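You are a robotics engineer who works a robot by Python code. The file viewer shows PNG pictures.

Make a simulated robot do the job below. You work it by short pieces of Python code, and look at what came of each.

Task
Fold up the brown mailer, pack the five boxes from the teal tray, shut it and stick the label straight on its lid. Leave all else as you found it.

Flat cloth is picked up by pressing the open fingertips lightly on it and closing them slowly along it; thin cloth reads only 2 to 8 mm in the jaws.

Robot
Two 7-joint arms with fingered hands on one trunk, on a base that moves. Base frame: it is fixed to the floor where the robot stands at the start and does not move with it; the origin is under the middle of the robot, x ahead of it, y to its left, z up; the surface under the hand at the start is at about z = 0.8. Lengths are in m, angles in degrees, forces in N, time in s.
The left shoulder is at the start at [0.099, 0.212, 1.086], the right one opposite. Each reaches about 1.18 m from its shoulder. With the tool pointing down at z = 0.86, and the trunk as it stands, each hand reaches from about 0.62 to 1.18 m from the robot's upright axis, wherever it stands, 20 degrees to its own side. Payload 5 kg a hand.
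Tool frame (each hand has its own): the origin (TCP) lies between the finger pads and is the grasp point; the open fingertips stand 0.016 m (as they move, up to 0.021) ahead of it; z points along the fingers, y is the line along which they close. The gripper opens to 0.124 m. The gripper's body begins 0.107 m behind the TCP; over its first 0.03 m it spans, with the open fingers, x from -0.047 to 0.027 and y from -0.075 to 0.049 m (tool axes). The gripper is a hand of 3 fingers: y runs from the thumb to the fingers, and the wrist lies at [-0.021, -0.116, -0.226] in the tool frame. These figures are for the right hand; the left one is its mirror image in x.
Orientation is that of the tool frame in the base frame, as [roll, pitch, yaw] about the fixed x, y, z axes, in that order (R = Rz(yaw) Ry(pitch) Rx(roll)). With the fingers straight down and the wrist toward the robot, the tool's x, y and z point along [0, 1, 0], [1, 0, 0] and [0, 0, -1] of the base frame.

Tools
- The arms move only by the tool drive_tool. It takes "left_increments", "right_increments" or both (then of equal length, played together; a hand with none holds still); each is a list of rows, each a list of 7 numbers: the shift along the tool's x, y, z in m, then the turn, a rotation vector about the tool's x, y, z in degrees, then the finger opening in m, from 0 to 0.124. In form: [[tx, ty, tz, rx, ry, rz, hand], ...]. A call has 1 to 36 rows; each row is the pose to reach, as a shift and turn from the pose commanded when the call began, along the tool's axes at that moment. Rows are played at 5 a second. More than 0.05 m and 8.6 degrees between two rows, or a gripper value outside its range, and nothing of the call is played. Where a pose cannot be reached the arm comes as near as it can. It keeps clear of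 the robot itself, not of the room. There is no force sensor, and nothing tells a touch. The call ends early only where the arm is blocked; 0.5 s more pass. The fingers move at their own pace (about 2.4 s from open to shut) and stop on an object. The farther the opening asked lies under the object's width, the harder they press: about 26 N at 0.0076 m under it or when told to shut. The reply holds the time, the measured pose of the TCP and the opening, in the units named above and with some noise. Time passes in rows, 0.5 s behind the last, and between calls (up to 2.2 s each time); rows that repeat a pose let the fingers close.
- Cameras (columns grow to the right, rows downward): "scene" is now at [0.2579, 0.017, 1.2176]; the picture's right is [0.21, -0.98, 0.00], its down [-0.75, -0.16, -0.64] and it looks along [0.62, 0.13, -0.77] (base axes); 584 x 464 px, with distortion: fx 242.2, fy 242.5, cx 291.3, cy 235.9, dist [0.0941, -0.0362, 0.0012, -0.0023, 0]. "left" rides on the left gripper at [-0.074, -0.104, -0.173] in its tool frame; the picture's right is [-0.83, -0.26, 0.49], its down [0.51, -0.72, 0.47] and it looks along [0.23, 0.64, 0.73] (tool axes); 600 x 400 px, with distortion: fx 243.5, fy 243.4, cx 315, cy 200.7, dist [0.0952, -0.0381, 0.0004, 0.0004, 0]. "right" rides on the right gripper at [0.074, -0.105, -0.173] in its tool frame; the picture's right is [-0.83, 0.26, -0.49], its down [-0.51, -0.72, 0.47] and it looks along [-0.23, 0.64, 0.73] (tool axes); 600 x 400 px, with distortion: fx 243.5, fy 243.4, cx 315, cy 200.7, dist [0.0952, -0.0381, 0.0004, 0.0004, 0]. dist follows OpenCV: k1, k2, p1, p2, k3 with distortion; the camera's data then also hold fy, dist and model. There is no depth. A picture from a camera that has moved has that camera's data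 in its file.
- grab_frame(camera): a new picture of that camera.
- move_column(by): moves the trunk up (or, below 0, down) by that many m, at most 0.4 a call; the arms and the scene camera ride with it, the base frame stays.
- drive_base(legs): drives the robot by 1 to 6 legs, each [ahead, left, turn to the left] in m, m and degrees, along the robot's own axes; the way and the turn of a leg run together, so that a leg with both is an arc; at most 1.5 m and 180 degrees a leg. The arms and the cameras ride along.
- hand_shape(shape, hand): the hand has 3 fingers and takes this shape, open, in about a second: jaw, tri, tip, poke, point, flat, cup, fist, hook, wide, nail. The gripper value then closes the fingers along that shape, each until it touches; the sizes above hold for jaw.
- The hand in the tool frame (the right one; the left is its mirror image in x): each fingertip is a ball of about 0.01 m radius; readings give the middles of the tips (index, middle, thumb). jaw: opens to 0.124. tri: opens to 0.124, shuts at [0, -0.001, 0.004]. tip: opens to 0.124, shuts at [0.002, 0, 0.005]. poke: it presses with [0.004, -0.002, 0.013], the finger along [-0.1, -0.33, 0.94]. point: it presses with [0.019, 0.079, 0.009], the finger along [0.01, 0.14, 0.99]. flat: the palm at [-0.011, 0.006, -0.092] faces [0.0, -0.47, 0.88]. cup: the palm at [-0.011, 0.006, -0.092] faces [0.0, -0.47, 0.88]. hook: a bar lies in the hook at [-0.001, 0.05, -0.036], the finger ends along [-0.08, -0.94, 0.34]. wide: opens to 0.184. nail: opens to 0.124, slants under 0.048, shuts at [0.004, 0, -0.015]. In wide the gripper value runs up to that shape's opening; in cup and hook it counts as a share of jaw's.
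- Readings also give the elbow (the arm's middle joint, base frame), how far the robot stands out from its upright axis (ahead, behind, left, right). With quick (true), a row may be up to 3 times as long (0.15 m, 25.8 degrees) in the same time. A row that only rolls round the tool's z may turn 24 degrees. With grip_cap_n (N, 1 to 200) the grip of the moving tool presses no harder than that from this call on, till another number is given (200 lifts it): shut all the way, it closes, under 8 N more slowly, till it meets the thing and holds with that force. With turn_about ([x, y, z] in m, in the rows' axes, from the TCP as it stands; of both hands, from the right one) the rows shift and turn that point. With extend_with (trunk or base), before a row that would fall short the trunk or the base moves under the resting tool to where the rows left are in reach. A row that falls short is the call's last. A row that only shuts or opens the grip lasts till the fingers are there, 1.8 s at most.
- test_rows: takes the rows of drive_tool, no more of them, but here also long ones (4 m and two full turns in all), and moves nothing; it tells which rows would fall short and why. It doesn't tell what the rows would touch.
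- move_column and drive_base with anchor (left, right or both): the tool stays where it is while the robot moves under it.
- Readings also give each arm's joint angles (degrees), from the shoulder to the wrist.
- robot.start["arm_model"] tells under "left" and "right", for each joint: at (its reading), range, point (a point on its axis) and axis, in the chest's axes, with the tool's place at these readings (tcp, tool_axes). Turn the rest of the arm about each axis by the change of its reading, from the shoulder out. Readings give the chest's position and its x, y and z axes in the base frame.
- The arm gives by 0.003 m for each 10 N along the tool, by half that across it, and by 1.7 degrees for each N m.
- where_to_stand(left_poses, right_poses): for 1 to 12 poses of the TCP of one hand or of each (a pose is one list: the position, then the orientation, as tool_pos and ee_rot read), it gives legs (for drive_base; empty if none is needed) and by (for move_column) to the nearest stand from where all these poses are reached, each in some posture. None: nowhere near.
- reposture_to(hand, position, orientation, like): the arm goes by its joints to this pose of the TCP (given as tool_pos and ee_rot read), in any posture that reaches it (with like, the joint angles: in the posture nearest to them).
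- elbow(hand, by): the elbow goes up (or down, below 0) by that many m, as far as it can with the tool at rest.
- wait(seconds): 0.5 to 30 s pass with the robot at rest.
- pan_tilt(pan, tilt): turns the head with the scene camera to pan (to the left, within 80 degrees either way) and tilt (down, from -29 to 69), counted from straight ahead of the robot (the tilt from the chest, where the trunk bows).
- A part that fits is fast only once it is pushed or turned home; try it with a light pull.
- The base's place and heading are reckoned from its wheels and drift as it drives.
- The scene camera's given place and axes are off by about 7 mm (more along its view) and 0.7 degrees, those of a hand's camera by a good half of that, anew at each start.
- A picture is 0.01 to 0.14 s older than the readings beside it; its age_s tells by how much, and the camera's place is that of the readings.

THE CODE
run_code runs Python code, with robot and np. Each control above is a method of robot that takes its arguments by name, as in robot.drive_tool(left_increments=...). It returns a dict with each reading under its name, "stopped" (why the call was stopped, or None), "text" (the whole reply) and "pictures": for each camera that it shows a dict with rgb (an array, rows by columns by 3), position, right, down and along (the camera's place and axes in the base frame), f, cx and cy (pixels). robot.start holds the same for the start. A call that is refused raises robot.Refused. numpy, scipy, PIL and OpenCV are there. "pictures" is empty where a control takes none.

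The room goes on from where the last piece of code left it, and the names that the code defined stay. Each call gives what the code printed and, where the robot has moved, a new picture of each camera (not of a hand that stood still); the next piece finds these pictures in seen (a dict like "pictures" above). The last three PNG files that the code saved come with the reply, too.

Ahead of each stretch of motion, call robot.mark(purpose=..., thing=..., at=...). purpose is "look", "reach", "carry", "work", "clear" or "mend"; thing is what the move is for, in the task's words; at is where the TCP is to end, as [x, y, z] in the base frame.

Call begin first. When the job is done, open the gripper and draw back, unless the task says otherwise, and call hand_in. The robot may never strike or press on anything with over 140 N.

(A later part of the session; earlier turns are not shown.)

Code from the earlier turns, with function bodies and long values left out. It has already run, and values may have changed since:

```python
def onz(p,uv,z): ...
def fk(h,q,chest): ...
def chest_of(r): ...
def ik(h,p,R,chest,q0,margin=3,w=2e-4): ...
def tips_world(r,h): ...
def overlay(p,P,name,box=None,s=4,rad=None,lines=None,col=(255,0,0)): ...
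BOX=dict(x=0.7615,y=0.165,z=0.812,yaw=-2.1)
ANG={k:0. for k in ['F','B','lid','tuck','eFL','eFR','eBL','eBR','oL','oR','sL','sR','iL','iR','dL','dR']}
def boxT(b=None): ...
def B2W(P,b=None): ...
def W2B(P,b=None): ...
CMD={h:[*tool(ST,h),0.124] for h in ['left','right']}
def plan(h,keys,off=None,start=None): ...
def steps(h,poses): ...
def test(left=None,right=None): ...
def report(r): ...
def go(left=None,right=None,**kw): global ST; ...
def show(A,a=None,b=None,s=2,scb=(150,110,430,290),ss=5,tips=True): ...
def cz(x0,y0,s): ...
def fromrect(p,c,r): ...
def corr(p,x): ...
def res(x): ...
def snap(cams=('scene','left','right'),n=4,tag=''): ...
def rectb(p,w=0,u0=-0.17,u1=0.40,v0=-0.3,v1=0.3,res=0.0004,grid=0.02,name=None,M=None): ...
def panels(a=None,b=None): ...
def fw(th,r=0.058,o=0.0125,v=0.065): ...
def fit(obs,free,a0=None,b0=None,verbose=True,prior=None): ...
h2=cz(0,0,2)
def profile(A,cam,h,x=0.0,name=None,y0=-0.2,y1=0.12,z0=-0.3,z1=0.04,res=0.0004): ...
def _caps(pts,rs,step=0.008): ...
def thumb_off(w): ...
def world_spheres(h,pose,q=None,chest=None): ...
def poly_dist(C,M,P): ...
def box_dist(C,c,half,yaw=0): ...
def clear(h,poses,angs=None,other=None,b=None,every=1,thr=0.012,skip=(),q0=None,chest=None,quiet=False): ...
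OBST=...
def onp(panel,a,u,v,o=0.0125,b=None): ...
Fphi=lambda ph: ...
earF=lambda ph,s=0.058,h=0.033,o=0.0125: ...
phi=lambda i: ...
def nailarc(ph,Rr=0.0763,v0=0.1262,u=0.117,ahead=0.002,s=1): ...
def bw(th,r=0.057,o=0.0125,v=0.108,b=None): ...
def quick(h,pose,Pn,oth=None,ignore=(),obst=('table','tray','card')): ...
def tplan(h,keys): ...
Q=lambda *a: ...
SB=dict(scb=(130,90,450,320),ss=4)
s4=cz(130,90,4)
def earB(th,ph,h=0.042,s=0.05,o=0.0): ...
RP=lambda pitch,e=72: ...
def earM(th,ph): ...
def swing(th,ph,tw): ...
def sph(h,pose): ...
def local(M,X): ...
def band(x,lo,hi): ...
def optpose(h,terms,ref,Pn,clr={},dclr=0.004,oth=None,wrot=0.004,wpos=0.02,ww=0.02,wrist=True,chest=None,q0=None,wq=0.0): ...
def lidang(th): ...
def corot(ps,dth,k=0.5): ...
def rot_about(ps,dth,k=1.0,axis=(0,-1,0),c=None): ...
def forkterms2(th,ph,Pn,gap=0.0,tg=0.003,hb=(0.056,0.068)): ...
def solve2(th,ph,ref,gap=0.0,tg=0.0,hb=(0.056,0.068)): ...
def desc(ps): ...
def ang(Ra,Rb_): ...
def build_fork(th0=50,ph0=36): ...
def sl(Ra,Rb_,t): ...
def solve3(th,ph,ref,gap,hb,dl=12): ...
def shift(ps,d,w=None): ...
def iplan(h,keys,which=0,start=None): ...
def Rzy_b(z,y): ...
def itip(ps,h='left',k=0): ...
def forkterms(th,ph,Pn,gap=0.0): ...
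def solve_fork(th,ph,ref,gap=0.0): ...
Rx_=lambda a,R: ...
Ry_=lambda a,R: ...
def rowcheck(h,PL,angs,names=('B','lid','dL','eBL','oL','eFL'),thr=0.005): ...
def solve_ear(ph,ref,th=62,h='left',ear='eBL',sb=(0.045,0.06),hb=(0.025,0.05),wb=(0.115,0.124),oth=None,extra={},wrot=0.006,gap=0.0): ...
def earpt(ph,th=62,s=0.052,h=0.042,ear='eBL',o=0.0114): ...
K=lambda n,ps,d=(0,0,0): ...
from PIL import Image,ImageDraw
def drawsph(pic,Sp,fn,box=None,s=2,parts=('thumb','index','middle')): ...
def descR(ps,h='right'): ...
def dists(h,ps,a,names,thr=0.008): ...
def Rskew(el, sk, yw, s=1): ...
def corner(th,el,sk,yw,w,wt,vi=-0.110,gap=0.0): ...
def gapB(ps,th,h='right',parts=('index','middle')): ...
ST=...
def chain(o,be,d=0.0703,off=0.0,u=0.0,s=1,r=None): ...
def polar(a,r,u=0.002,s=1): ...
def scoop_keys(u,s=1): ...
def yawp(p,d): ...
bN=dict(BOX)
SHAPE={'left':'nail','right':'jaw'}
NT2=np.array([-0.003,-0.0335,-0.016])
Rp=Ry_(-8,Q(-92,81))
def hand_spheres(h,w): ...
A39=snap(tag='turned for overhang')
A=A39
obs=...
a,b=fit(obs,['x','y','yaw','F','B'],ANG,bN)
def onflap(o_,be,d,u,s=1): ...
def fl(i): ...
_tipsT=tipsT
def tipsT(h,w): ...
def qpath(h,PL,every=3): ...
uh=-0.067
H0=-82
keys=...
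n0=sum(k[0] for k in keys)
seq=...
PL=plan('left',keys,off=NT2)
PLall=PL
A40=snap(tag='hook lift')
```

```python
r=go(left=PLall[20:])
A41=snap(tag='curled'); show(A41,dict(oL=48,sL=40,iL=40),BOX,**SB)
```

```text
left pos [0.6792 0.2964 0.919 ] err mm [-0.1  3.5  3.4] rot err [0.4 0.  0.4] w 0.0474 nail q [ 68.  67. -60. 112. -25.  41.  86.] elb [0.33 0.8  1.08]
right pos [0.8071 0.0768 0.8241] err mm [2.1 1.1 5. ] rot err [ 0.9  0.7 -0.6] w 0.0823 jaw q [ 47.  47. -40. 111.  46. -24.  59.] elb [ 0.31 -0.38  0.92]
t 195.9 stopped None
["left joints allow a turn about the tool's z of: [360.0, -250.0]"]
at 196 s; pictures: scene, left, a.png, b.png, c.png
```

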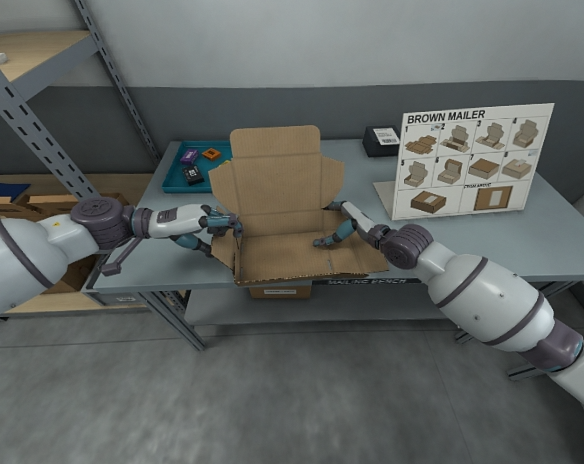

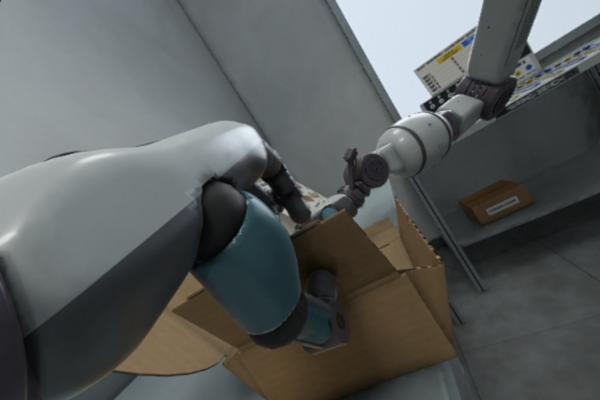

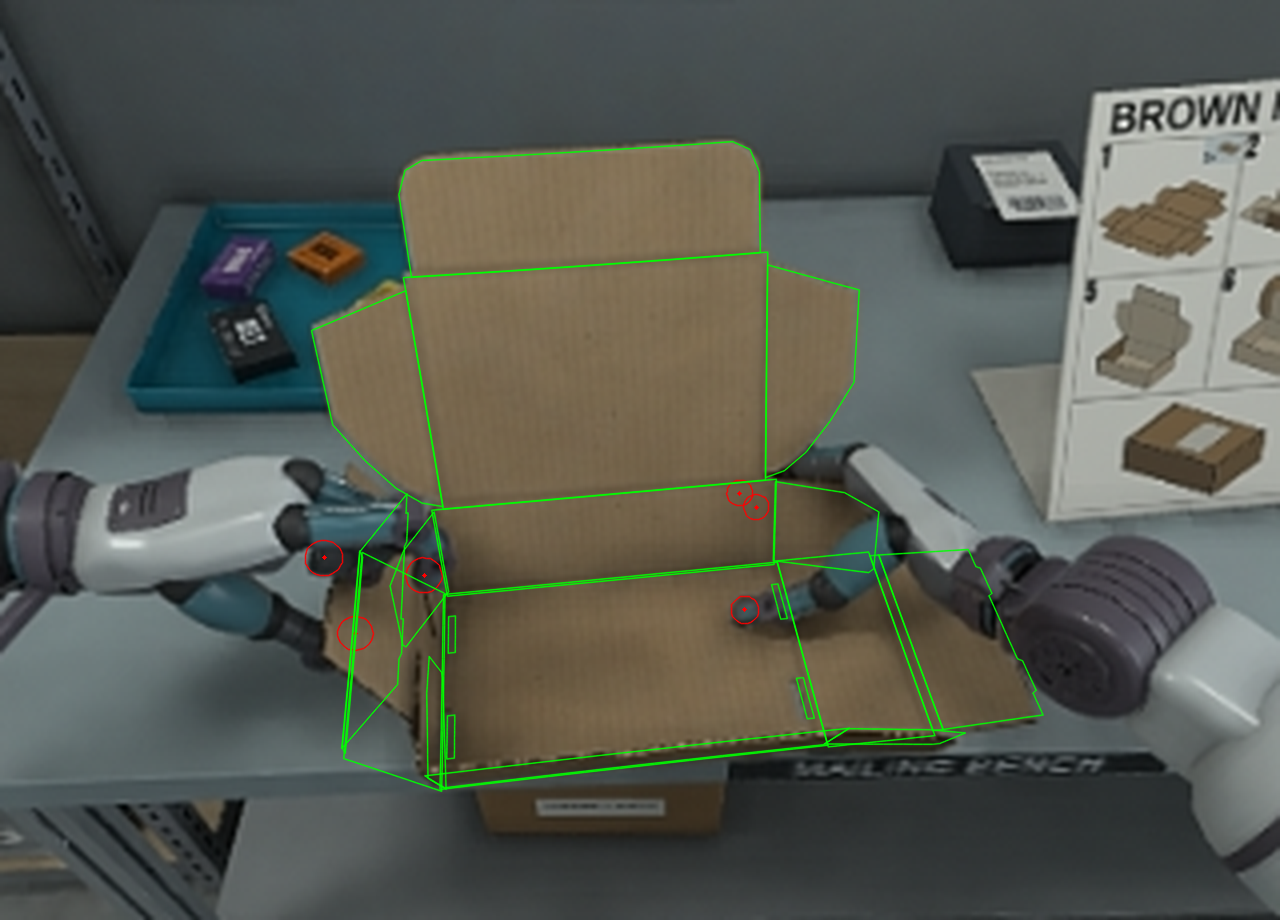

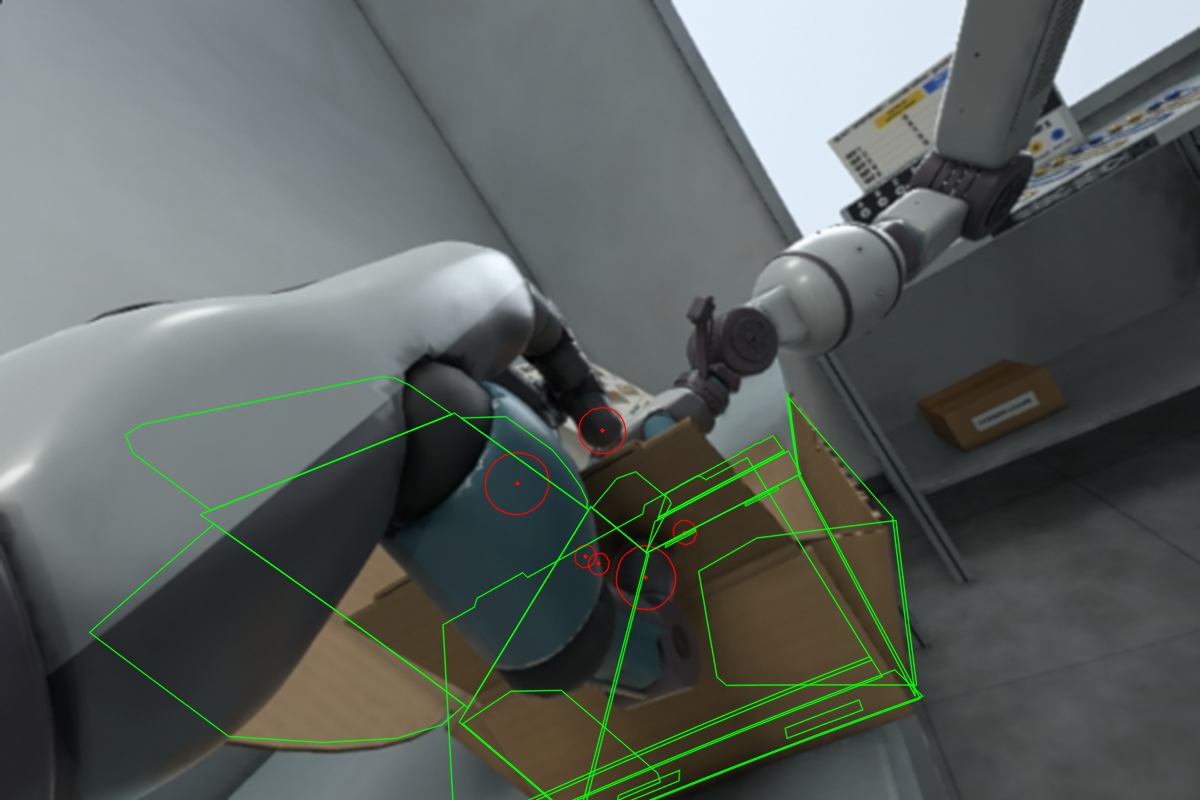

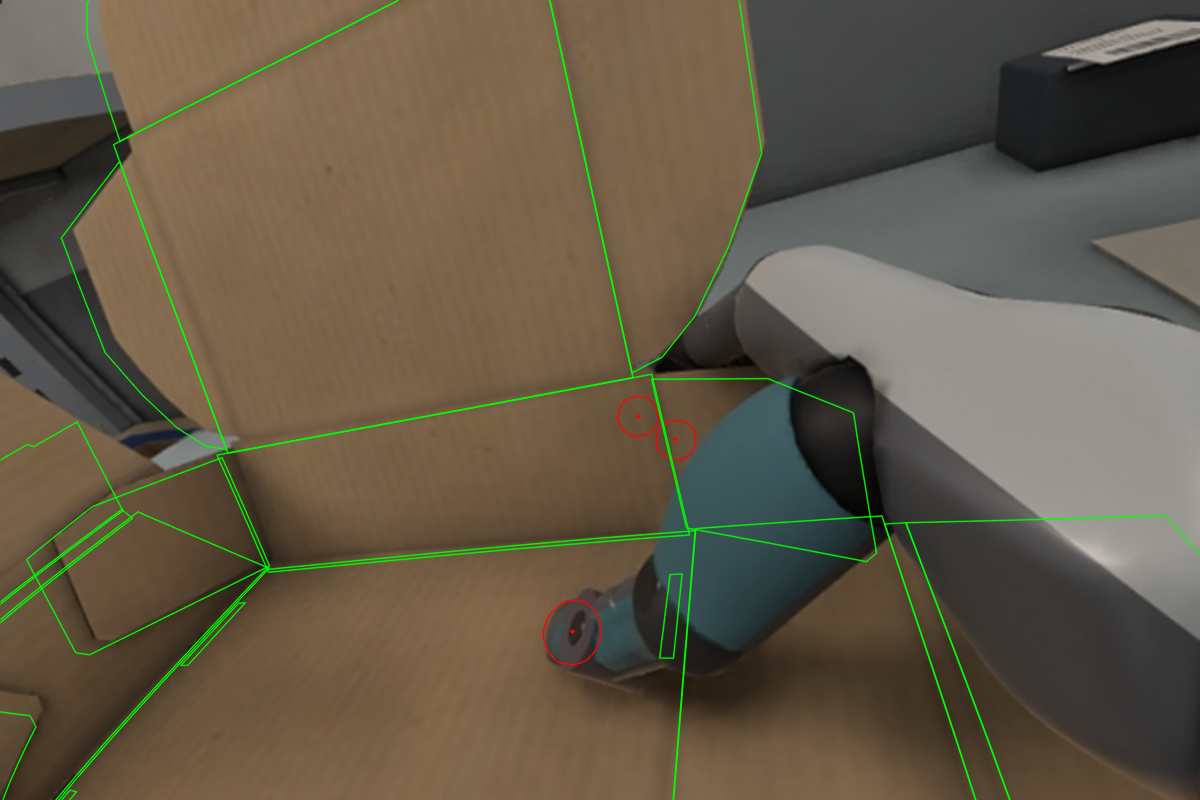

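```python
A=A41; t_=-0.0027
obs=[(A['left'],'iL',(-.0757,.2793,t_),h2(690,418)),(A['left'],'iL',(.0757,.2793,t_),h2(345,622)),(A['left'],'oL',(-.083,.202,t_),h2(805,540)),(A['left'],'oL',(-.083,.129,t_),h2(917,712)),(A['left'],'oL',(.083,.202,t_),h2(448,727)),(A['left'],'F',(-.155,.1262),h2(888,528)),
(A['scene'],'iL',(-.0757,.2793),s4(325,650)),(A['scene'],'iL',(.0757,.2793),s4(347,464)),(A['scene'],'lid',(.315,.118),s4(402,277)),(A['scene'],'lid',(.315,-.118),s4(764,254)),(A['right'],'B',(.155,-.1262),h2(654,374))]
a,b=fit(obs,['x','y','yaw','oL','sL','iL','F','B'],dict(ANG,oL=80,sL=10,iL=10),BOX,prior=0.03)
print(W2B(tips_world(ST,'left'),b).round(4)); show(A,a,b,**SB)
```

```text
{'x': (np.float64(0.721), np.float64(1.1)), 'y': (np.float64(0.176), np.float64(0.9)), 'yaw': (np.float64(6.1176), np.float64(0.4)), 'oL': (np.float64(84.4), np.float64(1.5)), 'sL': (np.float64(1.0), np.float64(19.8)), 'iL': (np.float64(-17.1), np.float64(20.6)), 'F': (np.float64(65.8), np.float64(0.7)), 'B': (np.float64(72.8), np.float64(1.8))}
res [ 0.4  1.3 11.5  0.7 10.8  1.4  1.1  1.8  0.4  1.3  2.4]
[[-0.0319  0.1122  0.1492]
 [-0.0164  0.1676  0.1541]
 [-0.0333  0.1606  0.1035]]
at 196 s; pictures: a.png, b.png, c.png
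```

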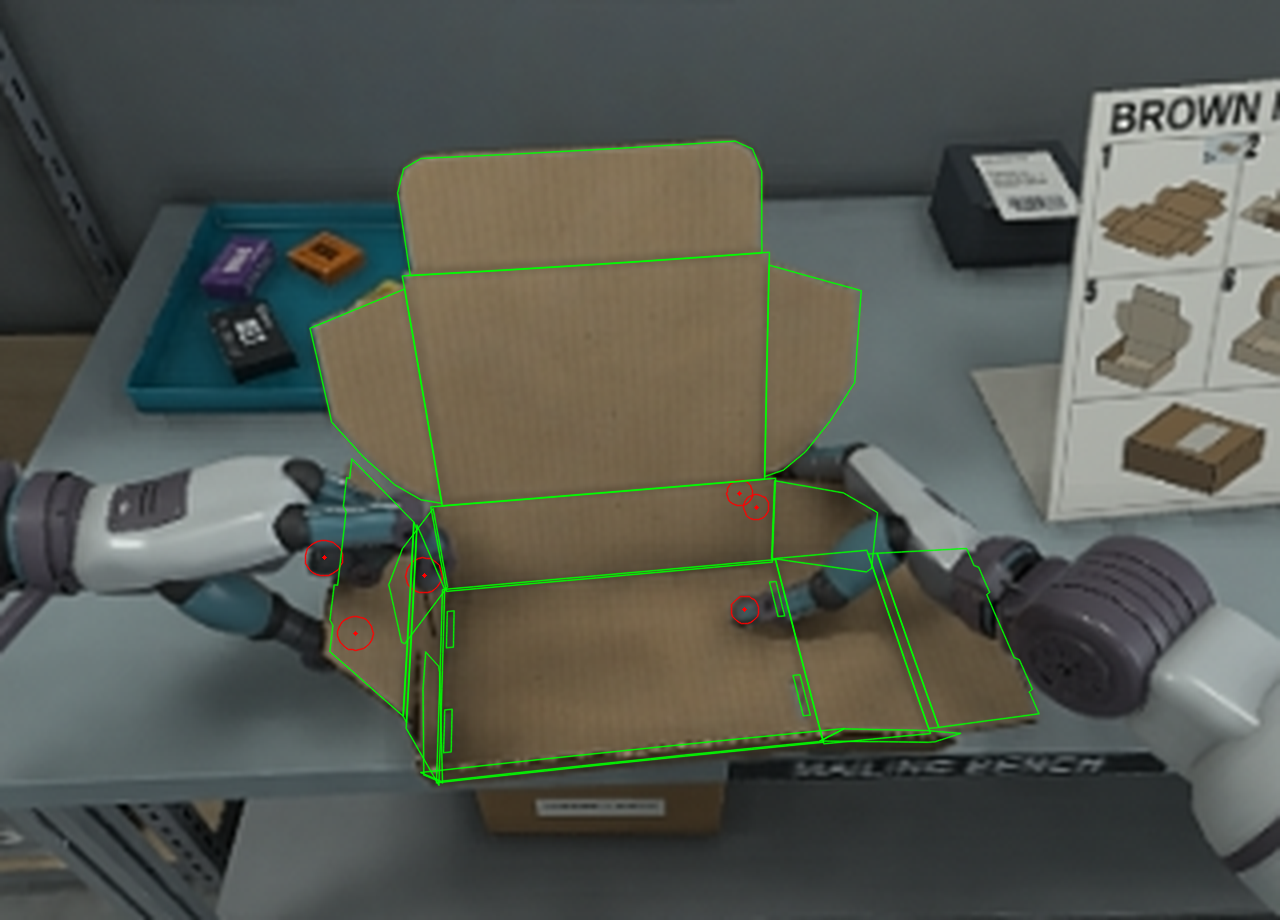

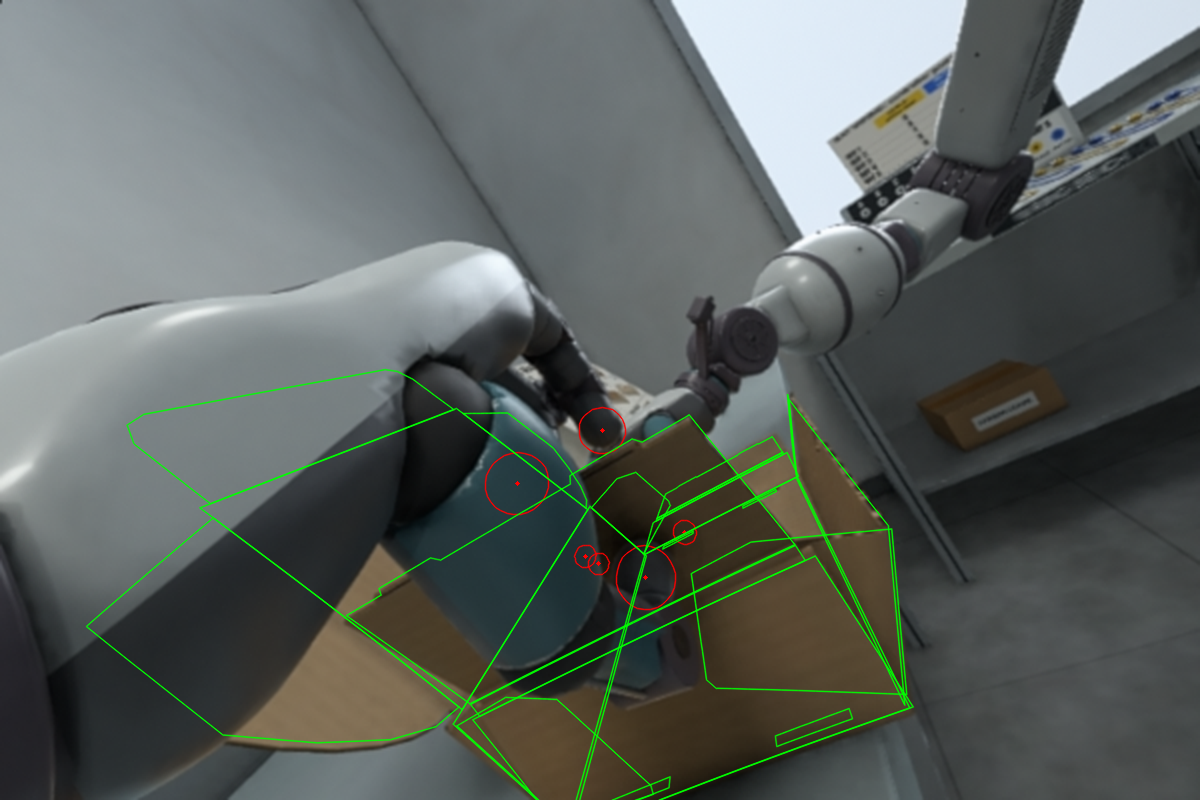

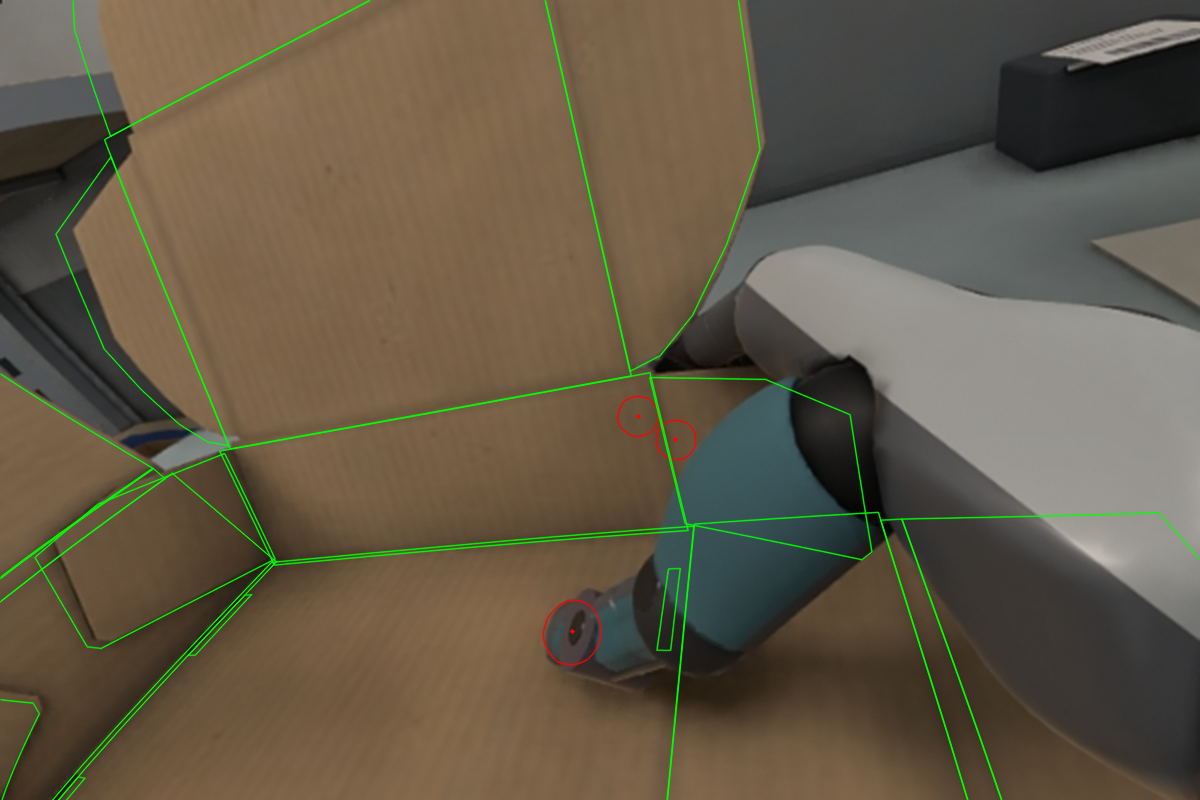

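```python
A42=snap(tag='resume')
ANG.update(oL=84,sL=-8,iL=-8,eBL=85)
show(A42,s=2)
Image.fromarray(A42['scene']['rgb']).resize((1168,928),Image.LANCZOS).save('d.png')
print({k:v for k,v in ST.items() if k not in('text','pictures')})
```

```text
{'stopped': None, 'time_s': 195.9, 'left_tool_pos': [0.6792, 0.2964, 0.919], 'left_ee_rot': [135.4, 0.0, 7.1], 'left_width': 0.0474, 'left_shape': 'nail', 'left_fingertips': [[-0.0034, 0.0316, -0.0151], [0.013, -0.0042, -0.0572], [-0.004, -0.035, -0.0165]], 'left_joint angles': [68.0, 67.3, -60.3, 112.1, -24.9, 40.8, 85.7], 'left_elbow': [0.3263, 0.8006, 1.0806], 'right_tool_pos': [0.8071, 0.0768, 0.8241], 'right_ee_rot': [162.4, -51.6, 101.5], 'right_width': 0.0823, 'right_shape': 'jaw', 'right_fingertips': [[0.0083, 0.0497, 0.0055], [-0.0147, 0.0488, 0.0049], [0.0065, -0.0526, 0.0035]], 'right_joint angles': [47.1, 47.0, -39.5, 110.6, 46.0, -24.4, 59.4], 'right_elbow': [0.3146, -0.3844, 0.9202], "left joints allow a turn about the tool's z of": [360.0, -250.0], 'trunk travel left (down, up)': [-0.427, 0.137], 'robot x, y, heading': [0.1011, 0.1593, 0.2], 'stands out': [0.788, 0.262, 0.731, 0.643], 'chest position': [0.1574, 0.1617, 1.2421], 'chest axes': [[0.8856, -0.0001, -0.4645], [0.0, 1.0, -0.0001], [0.4645, 0.0, 0.8856]], 'head pan, tilt': [0.0, 50.4]}
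at 196 s; pictures: b.png, c.png, d.png
```

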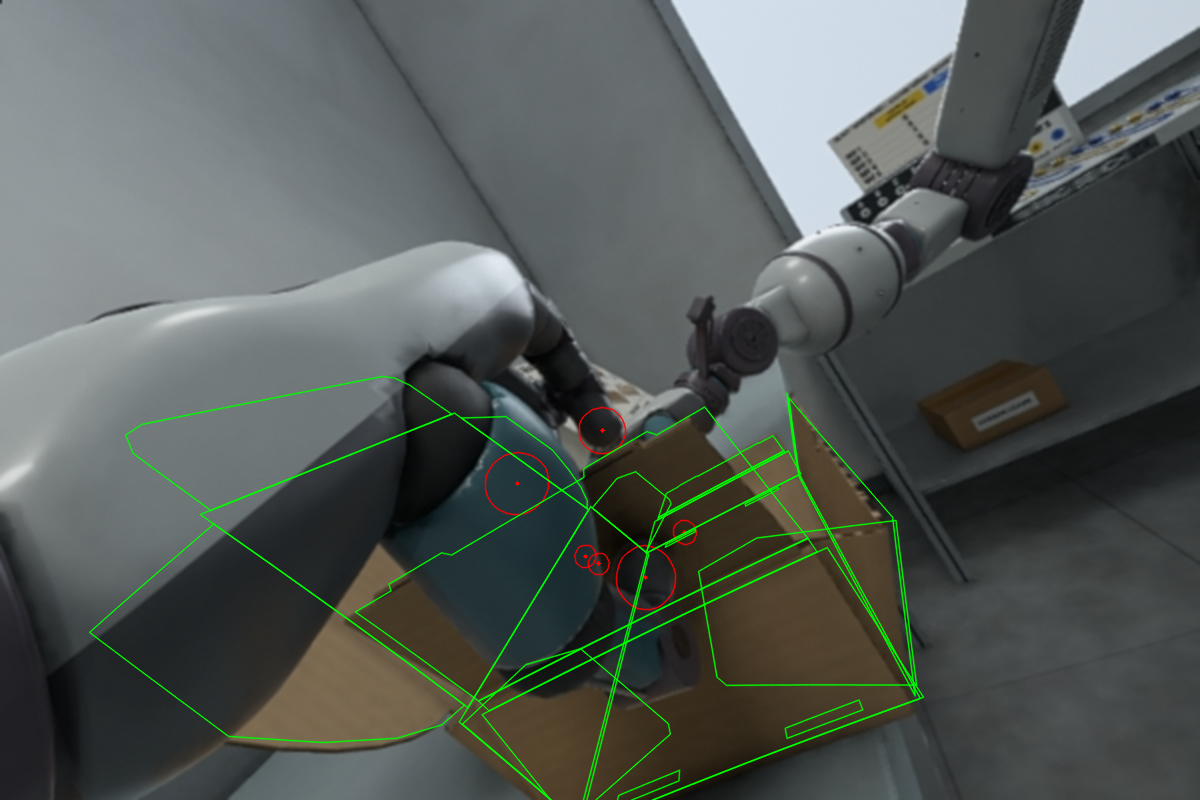

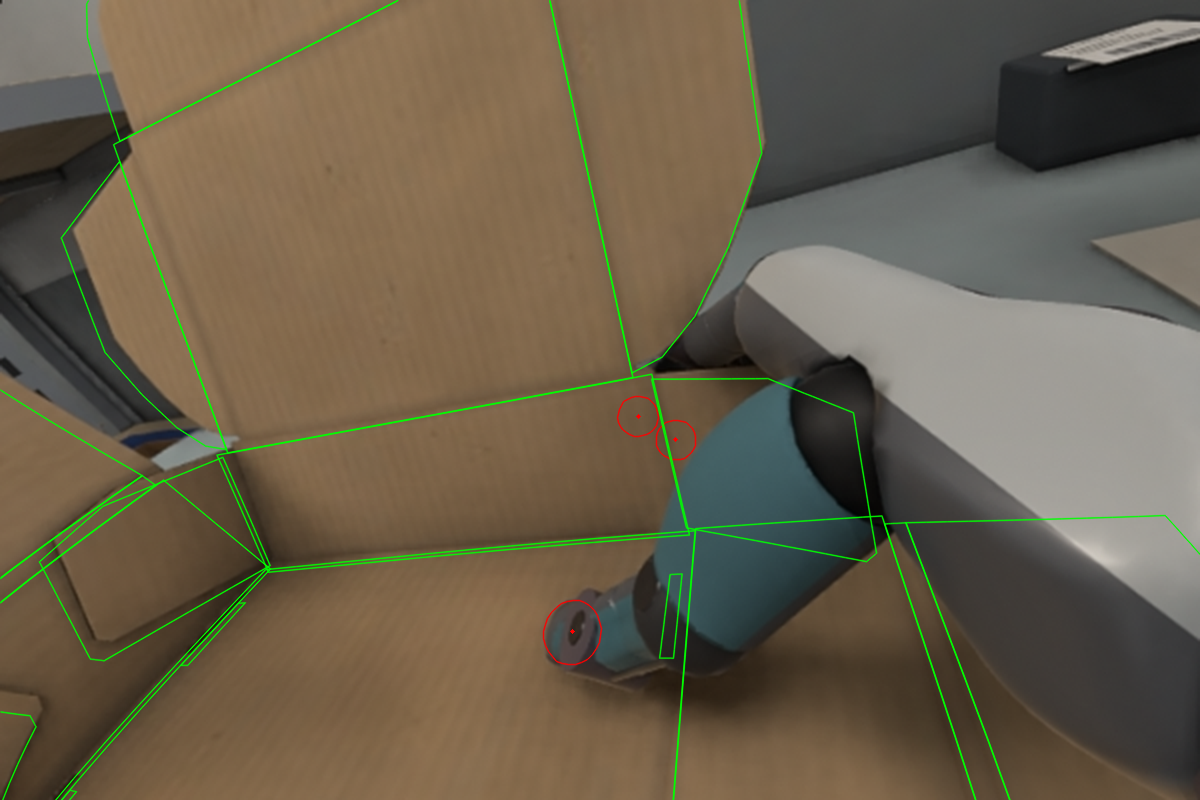

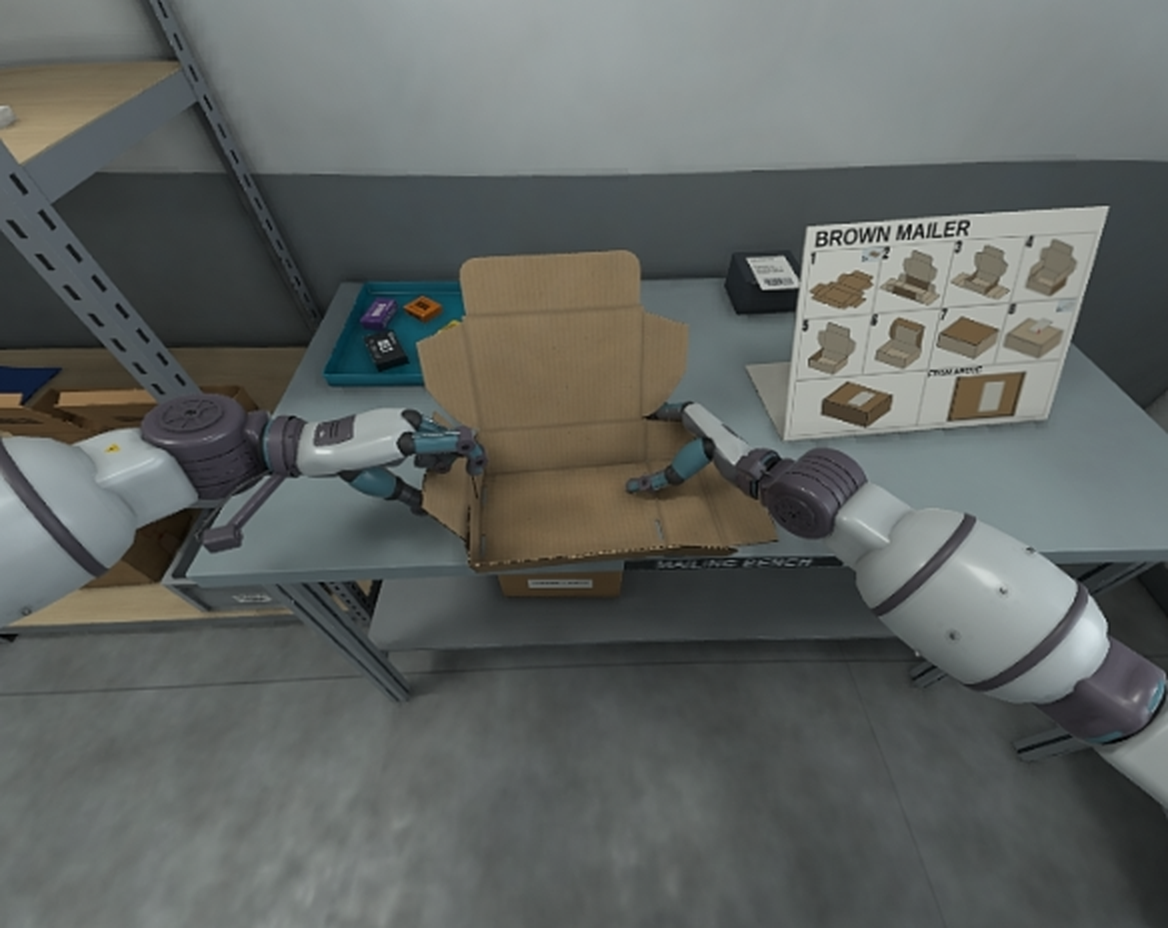

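```python
overlay(A42['scene'],tips_world(ST,'left'),'a.png',(170,180,290,300),9,0.01)
overlay(A42['left'],tips_world(ST,'left'),'b.png',(200,150,500,400),4,0.01)
overlay(A42['right'],None,'c.png',(0,120,200,400),4)
print(W2B(tips_world(ST,'left')).round(3)); print(W2B(tips_world(ST,'right')).round(3))
```

```text
[[-0.027  0.114  0.149]
 [-0.011  0.169  0.154]
 [-0.028  0.163  0.103]]
[[ 0.127 -0.105  0.034]
 [ 0.127 -0.12   0.016]
 [ 0.027 -0.092  0.015]]
at 196 s; pictures: a.png, b.png, c.png
```

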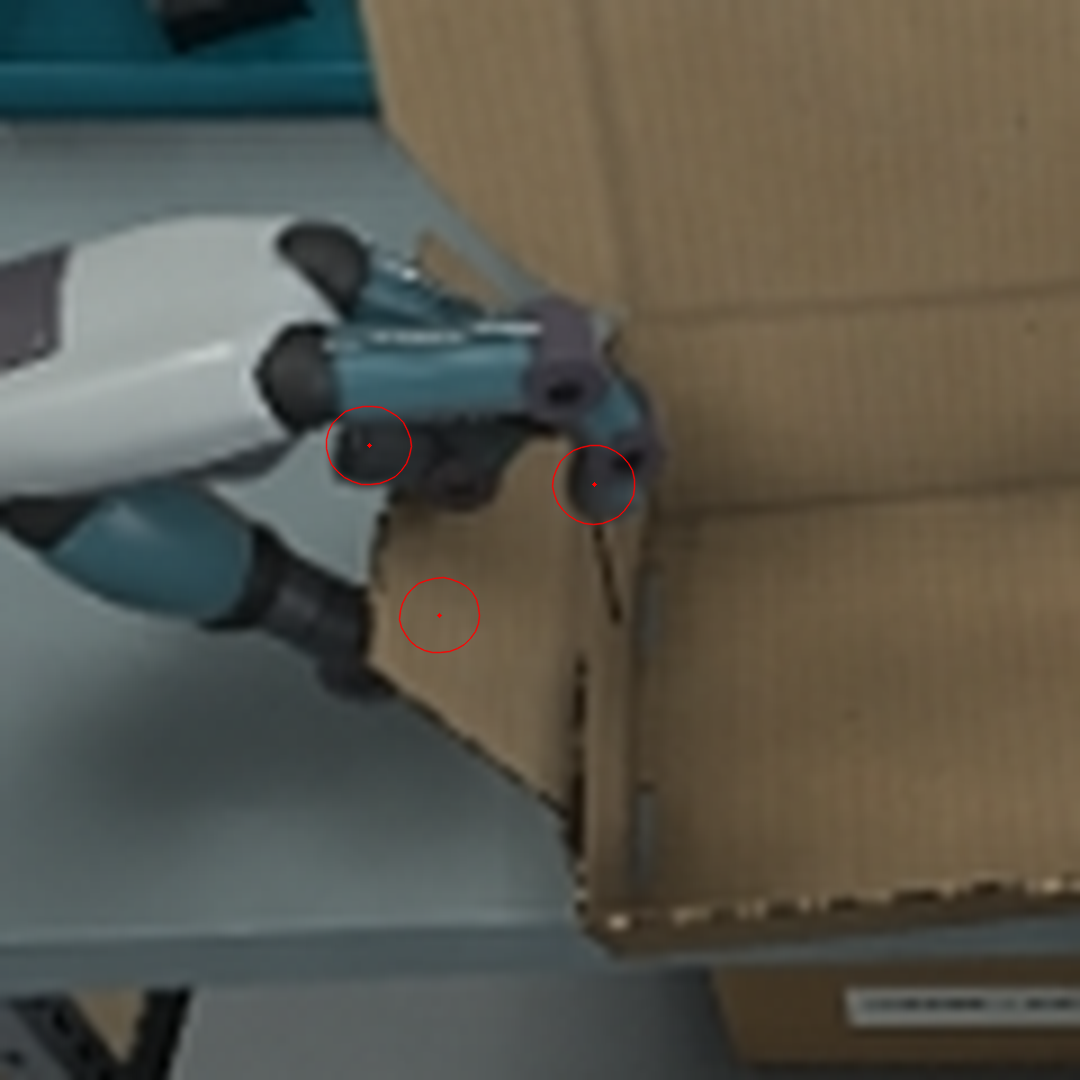

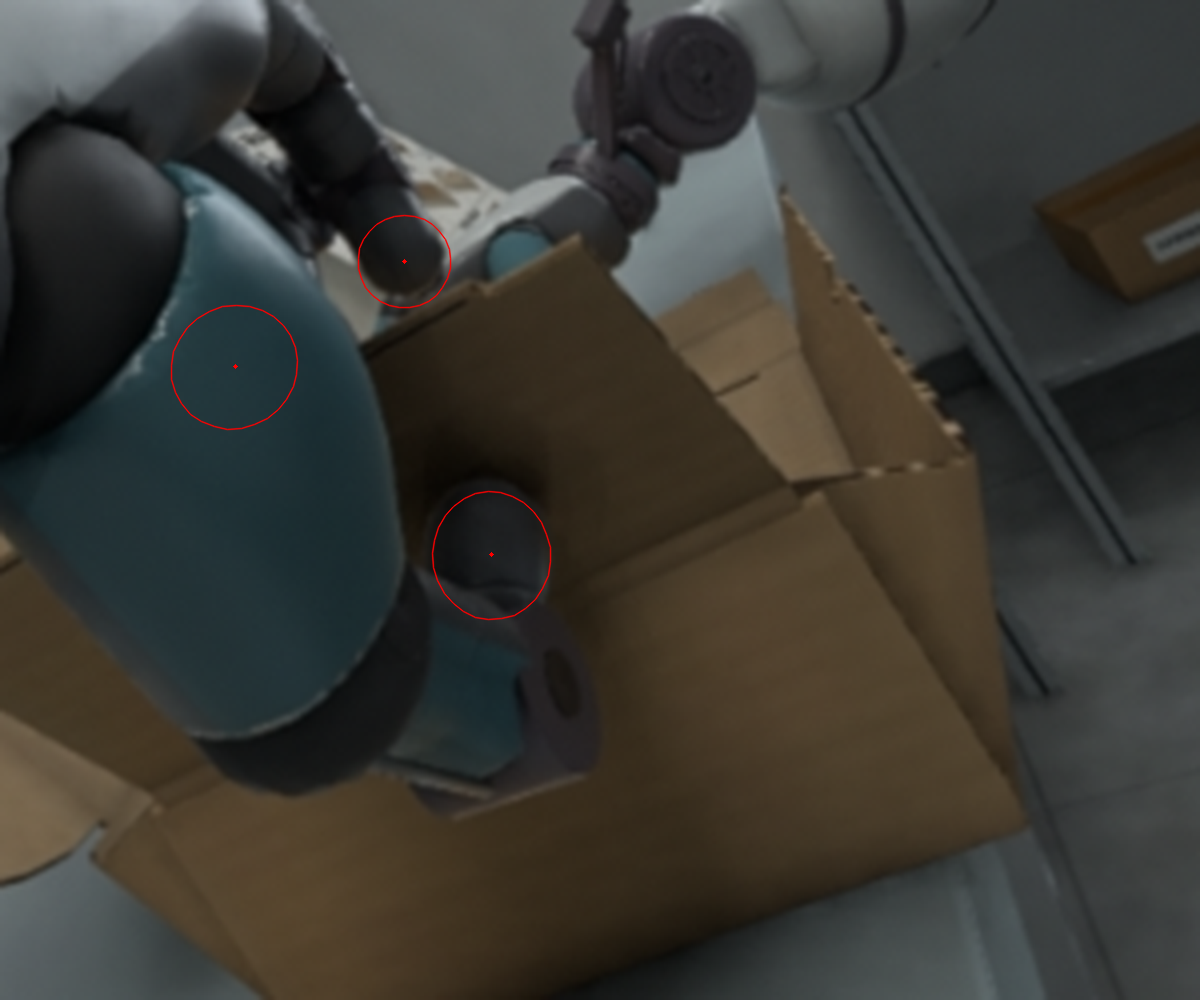

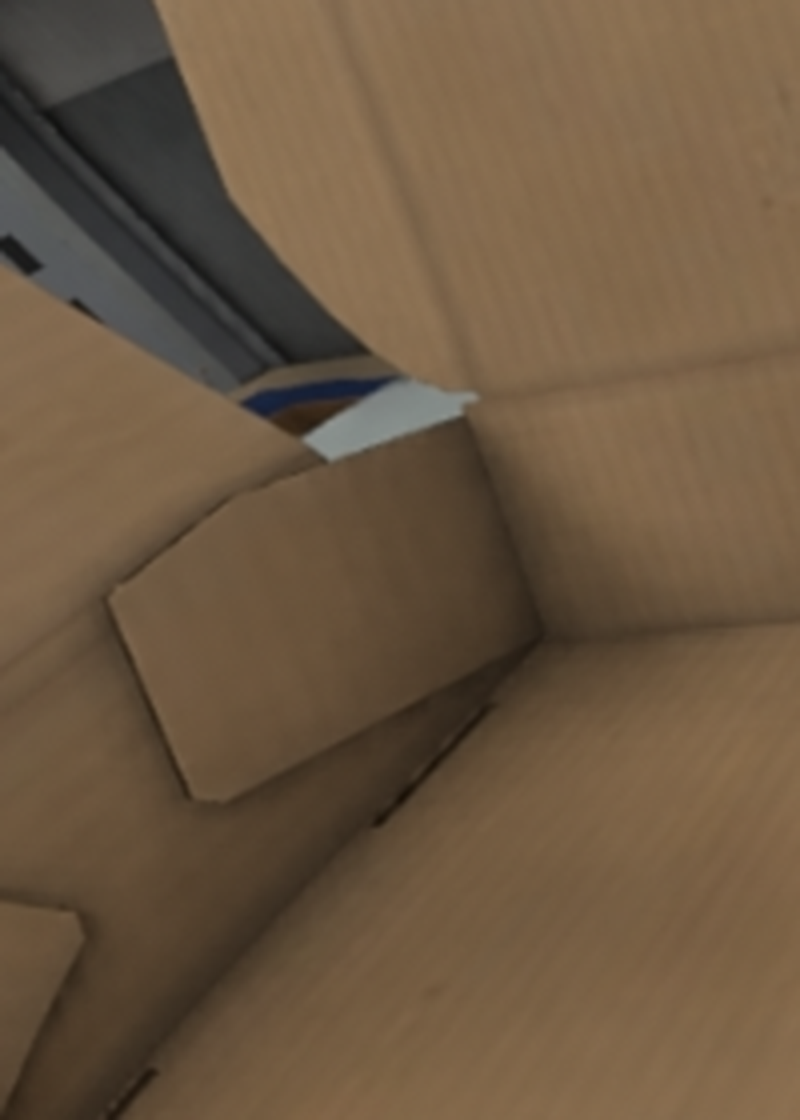

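```python
zl=cz(200,150,4); zr=cz(0,120,4); zs=cz(170,180,9)
L_,R_,S_=A42['left'],A42['right'],A42['scene']
obs=[(L_,'oL',(-.083,.129,-.0028),zl(1028,825)),(L_,'oL',(-.083,.202,-.0028),zl(822,492)),(L_,'iL',(-.0757,.2793,-.0028),zl(577,238)),(L_,'iL',(-.056,.2822,-.0028),zl(478,285)),
(L_,'oL',(.083,.202,-.0028),zl(157,812)),(L_,'F',(-.1548,.1262,-.0014),zl(975,457)),(L_,'B',(.1548,.1262,-.0014),zl(95,855)),(L_,'iL',(-.079,.209,-.0028),zl(792,484)),
(R_,'floor',(.0818,.126,0),zr(541,637)),(R_,'eBL',(.137,.2025,0),zr(110,598)),(R_,'eBL',(.1497,.177,0),zr(236,494)),(R_,'eBL',(.089,.2025,0),zr(192,798)),(R_,'eFL',(-.089,.2025,0),zr(78,912)),
(R_,'B',(.1548,-.1262,0),h2(652,377)),(R_,'floor',(.0818,-.129,0),h2(692,531)),
(S_,'iL',(-.0757,.2793,0),zs(372,662)),(S_,'F',(-.1548,.1262,0),zs(590,920))]
a,b=fit(obs,['x','y','yaw','F','B','eFL','eBL','oL','sL','iL'],prior=0.03)
```

```text
{'x': (np.float64(0.7197), np.float64(0.6)), 'y': (np.float64(0.1759), np.float64(0.8)), 'yaw': (np.float64(5.5156), np.float64(0.2)), 'F': (np.float64(67.4), np.float64(0.6)), 'B': (np.float64(67.9), np.float64(0.5)), 'eFL': (np.float64(90.6), np.float64(1.8)), 'eBL': (np.float64(84.0), np.float64(1.5)), 'oL': (np.float64(91.6), np.float64(1.0)), 'sL': (np.float64(-22.2), np.float64(9.4)), 'iL': (np.float64(-2.8), np.float64(9.7))}
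res [1.8 1.1 1.5 2.  0.7 0.4 2.7 0.8 3.2 0.7 1.6 0.1 3.3 2.7 1.4 3.4 1. ]
at 196 s; pictures: none, as the robot has not moved
```

```python
BOX.update({k:float(b[k]) for k in('x','y','yaw')}); Bm=boxT()[:3,:3]
ANG.update({k:float(a[k]) for k in('F','B','eFL','eBL','oL','sL','iL')})
print('right',dists('right',[np.array(ST['right_tool_pos']),CMD['right'][1],0.0823],{},['B','lid','dR','eBR','floor','oR'],0.012))
print(W2B(tips_world(ST,'right')).round(3))
for k,v in sph('right',[np.array(ST['right_tool_pos']),CMD['right'][1],0.0823]).items():
    if k in('index','middle'): print(k,W2B(v[::3,:3]).round(3).tolist())
SHAPE['left']='jaw'
def AB(o,be,n='L',**k): return {'o'+n:o,'s'+n:be/2,'i'+n:be/2,**k}
U0=-0.015
def forkpose(o,be,d,e,w,s=1,u=U0,h='left'):
    R=Q(-90*s,e); tip=chain(o,be,d,0.0118,u,s); t=tipsT(h,w)[:2].mean(0); t[0]=0
    return [tip-R@t,R,w]
for o,be,d,e,w in [(48,0,.06,31,.05),(70,0,.058,31,.055),(88,0,.055,31,.06),(90,25,.053,31,.062),(90,50,.052,34,.064),(90,75,.05,47,.062),(90,100,.05,64,.058),(90,125,.05,82,.047),(90,150,.048,92,.031),(90,178,.045,93,.014)]:
    ps=forkpose(o,be,d,e,w); T=W2B(tipsT('left',w)@ps[1].T+ps[0])
    print(o,be,'ix',T[0].round(3),'th',T[2].round(3),dists('left',ps,AB(o,be,B=90),['oL','sL','iL','F','B','dL','lid','floor'],0.012))
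SHAPE['left']='nail'
```

```text
right {'in-B': 5, 'in-lid': 10, 'in-dR': -2, 'in-eBR': 4, 'mi-eBR': 11, 'th-floor': -2, 'pa-eBR': 0, 'mi-table': 9, 'th-table': 1}
[[ 0.126 -0.104  0.034]
 [ 0.127 -0.119  0.016]
 [ 0.027 -0.093  0.015]]
index [[0.092, -0.182, 0.094], [0.107, -0.163, 0.08], [0.121, -0.144, 0.066], [0.125, -0.131, 0.057], [0.128, -0.119, 0.047]]
middle [[0.096, -0.2, 0.076], [0.114, -0.184, 0.065], [0.132, -0.168, 0.055], [0.138, -0.156, 0.046], [0.138, -0.135, 0.03], [0.13, -0.12, 0.016]]
48 0 ix [-0.023  0.232  0.095] th [-0.015  0.268  0.035] {'in-iL': -1, 'mi-iL': -4}
70 0 ix [-0.024  0.187  0.124] th [-0.015  0.227  0.06 ] {'in-iL': 0, 'mi-iL': 0}
88 0 ix [-0.023  0.146  0.133] th [-0.015  0.187  0.065] {'in-iL': 0, 'mi-iL': 0}
90 25 ix [-0.023  0.116  0.132] th [-0.015  0.159  0.062] {'in-iL': 0, 'mi-iL': 0}
90 50 ix [-0.023  0.094  0.12 ] th [-0.015  0.142  0.051] {'in-iL': 0, 'mi-iL': 0, 'th-oL': 1, 'th-sL': 12}
90 75 ix [-0.023  0.08   0.102] th [-0.015  0.14   0.046] {'in-iL': 0, 'mi-iL': 0, 'th-oL': -1}
90 100 ix [-0.023  0.072  0.079] th [-0.015  0.143  0.046] {'in-iL': 0, 'mi-iL': 0, 'th-oL': 2}
90 125 ix [-0.024  0.075  0.056] th [-0.015  0.142  0.047] {'in-iL': 0, 'mi-iL': 0, 'th-oL': 1, 'th-sL': 9}
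90 150 ix [-0.024  0.088  0.038] th [-0.015  0.139  0.04 ] {'in-iL': 0, 'mi-iL': 0, 'th-oL': -2, 'th-sL': 7}
90 178 ix [-0.024  0.109  0.027] th [-0.015  0.143  0.03 ] {'in-oL': 9, 'in-iL': 0, 'mi-oL': 9, 'mi-iL': 0, 'th-oL': 2, 'th-iL': 10}
at 196 s; pictures: none, as the robot has not moved
```

```python
PL=plan('left',[(3,B2W([-0.025,0.160,0.121]),None,None),(4,B2W([-0.022,0.235,0.125]),Q(-90,44),None),(4,B2W([-0.015,0.315,0.100]),Q(-90,38),None)])
print(W2B(CMD['left'][0]))
test(left=PL)
robot.mark(purpose='clear',thing='left side flap of the mailer',at=PL[-1][0].tolist())
go(left=PL)
ST=robot.hand_shape(shape='jaw',hand='left'); SHAPE['left']='jaw'; CMD['left'][2]=0.124; report(ST)
A43=snap(tag='left jaw, flap released')
show(A43,dict(oL=48,sL=0,iL=0,eBL=72))
```

```text
[-0.029   0.1203  0.1129]
left 11 rows, max step [0.023 2.054]
every row is in reach
left fingertips at the last pose, as now bent (base frame): [[0.673, 0.481, 0.938], [0.684, 0.537, 0.936], [0.668, 0.523, 0.887]]
left pos [0.6736 0.4905 0.9036] err mm [-0.9  2.5  0.9] rot err [-0.2  0.1 -0. ] w 0.0459 nail q [ 60.  76. -56.  94.  -7.  68.  68.] elb [0.27 0.83 1.12]
right pos [0.8074 0.077  0.824 ] err mm [2.4 1.3 4.9] rot err [ 0.8  0.8 -0.3] w 0.0818 jaw q [ 47.  47. -40. 111.  46. -25.  59.] elb [ 0.32 -0.38  0.92]
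t 198.7 stopped None
["left joints allow a turn about the tool's z of: [250.0, -80.0]"]
left pos [0.6733 0.4903 0.9032] err mm [-1.2  2.3  0.5] rot err [-0.2  0.1 -0. ] w 0.1095 jaw q [ 60.  76. -56.  94.  -7.  68.  68.] elb [0.27 0.83 1.12]
right pos [0.8073 0.077  0.8239] err mm [2.3 1.3 4.8] rot err [ 0.8  0.8 -0.3] w 0.0818 jaw q [ 47.  47. -40. 111.  46. -25.  59.] elb [ 0.32 -0.38  0.92]
t 199.6 stopped None
at 200 s; pictures: scene, left, a.png, b.png, c.png
```

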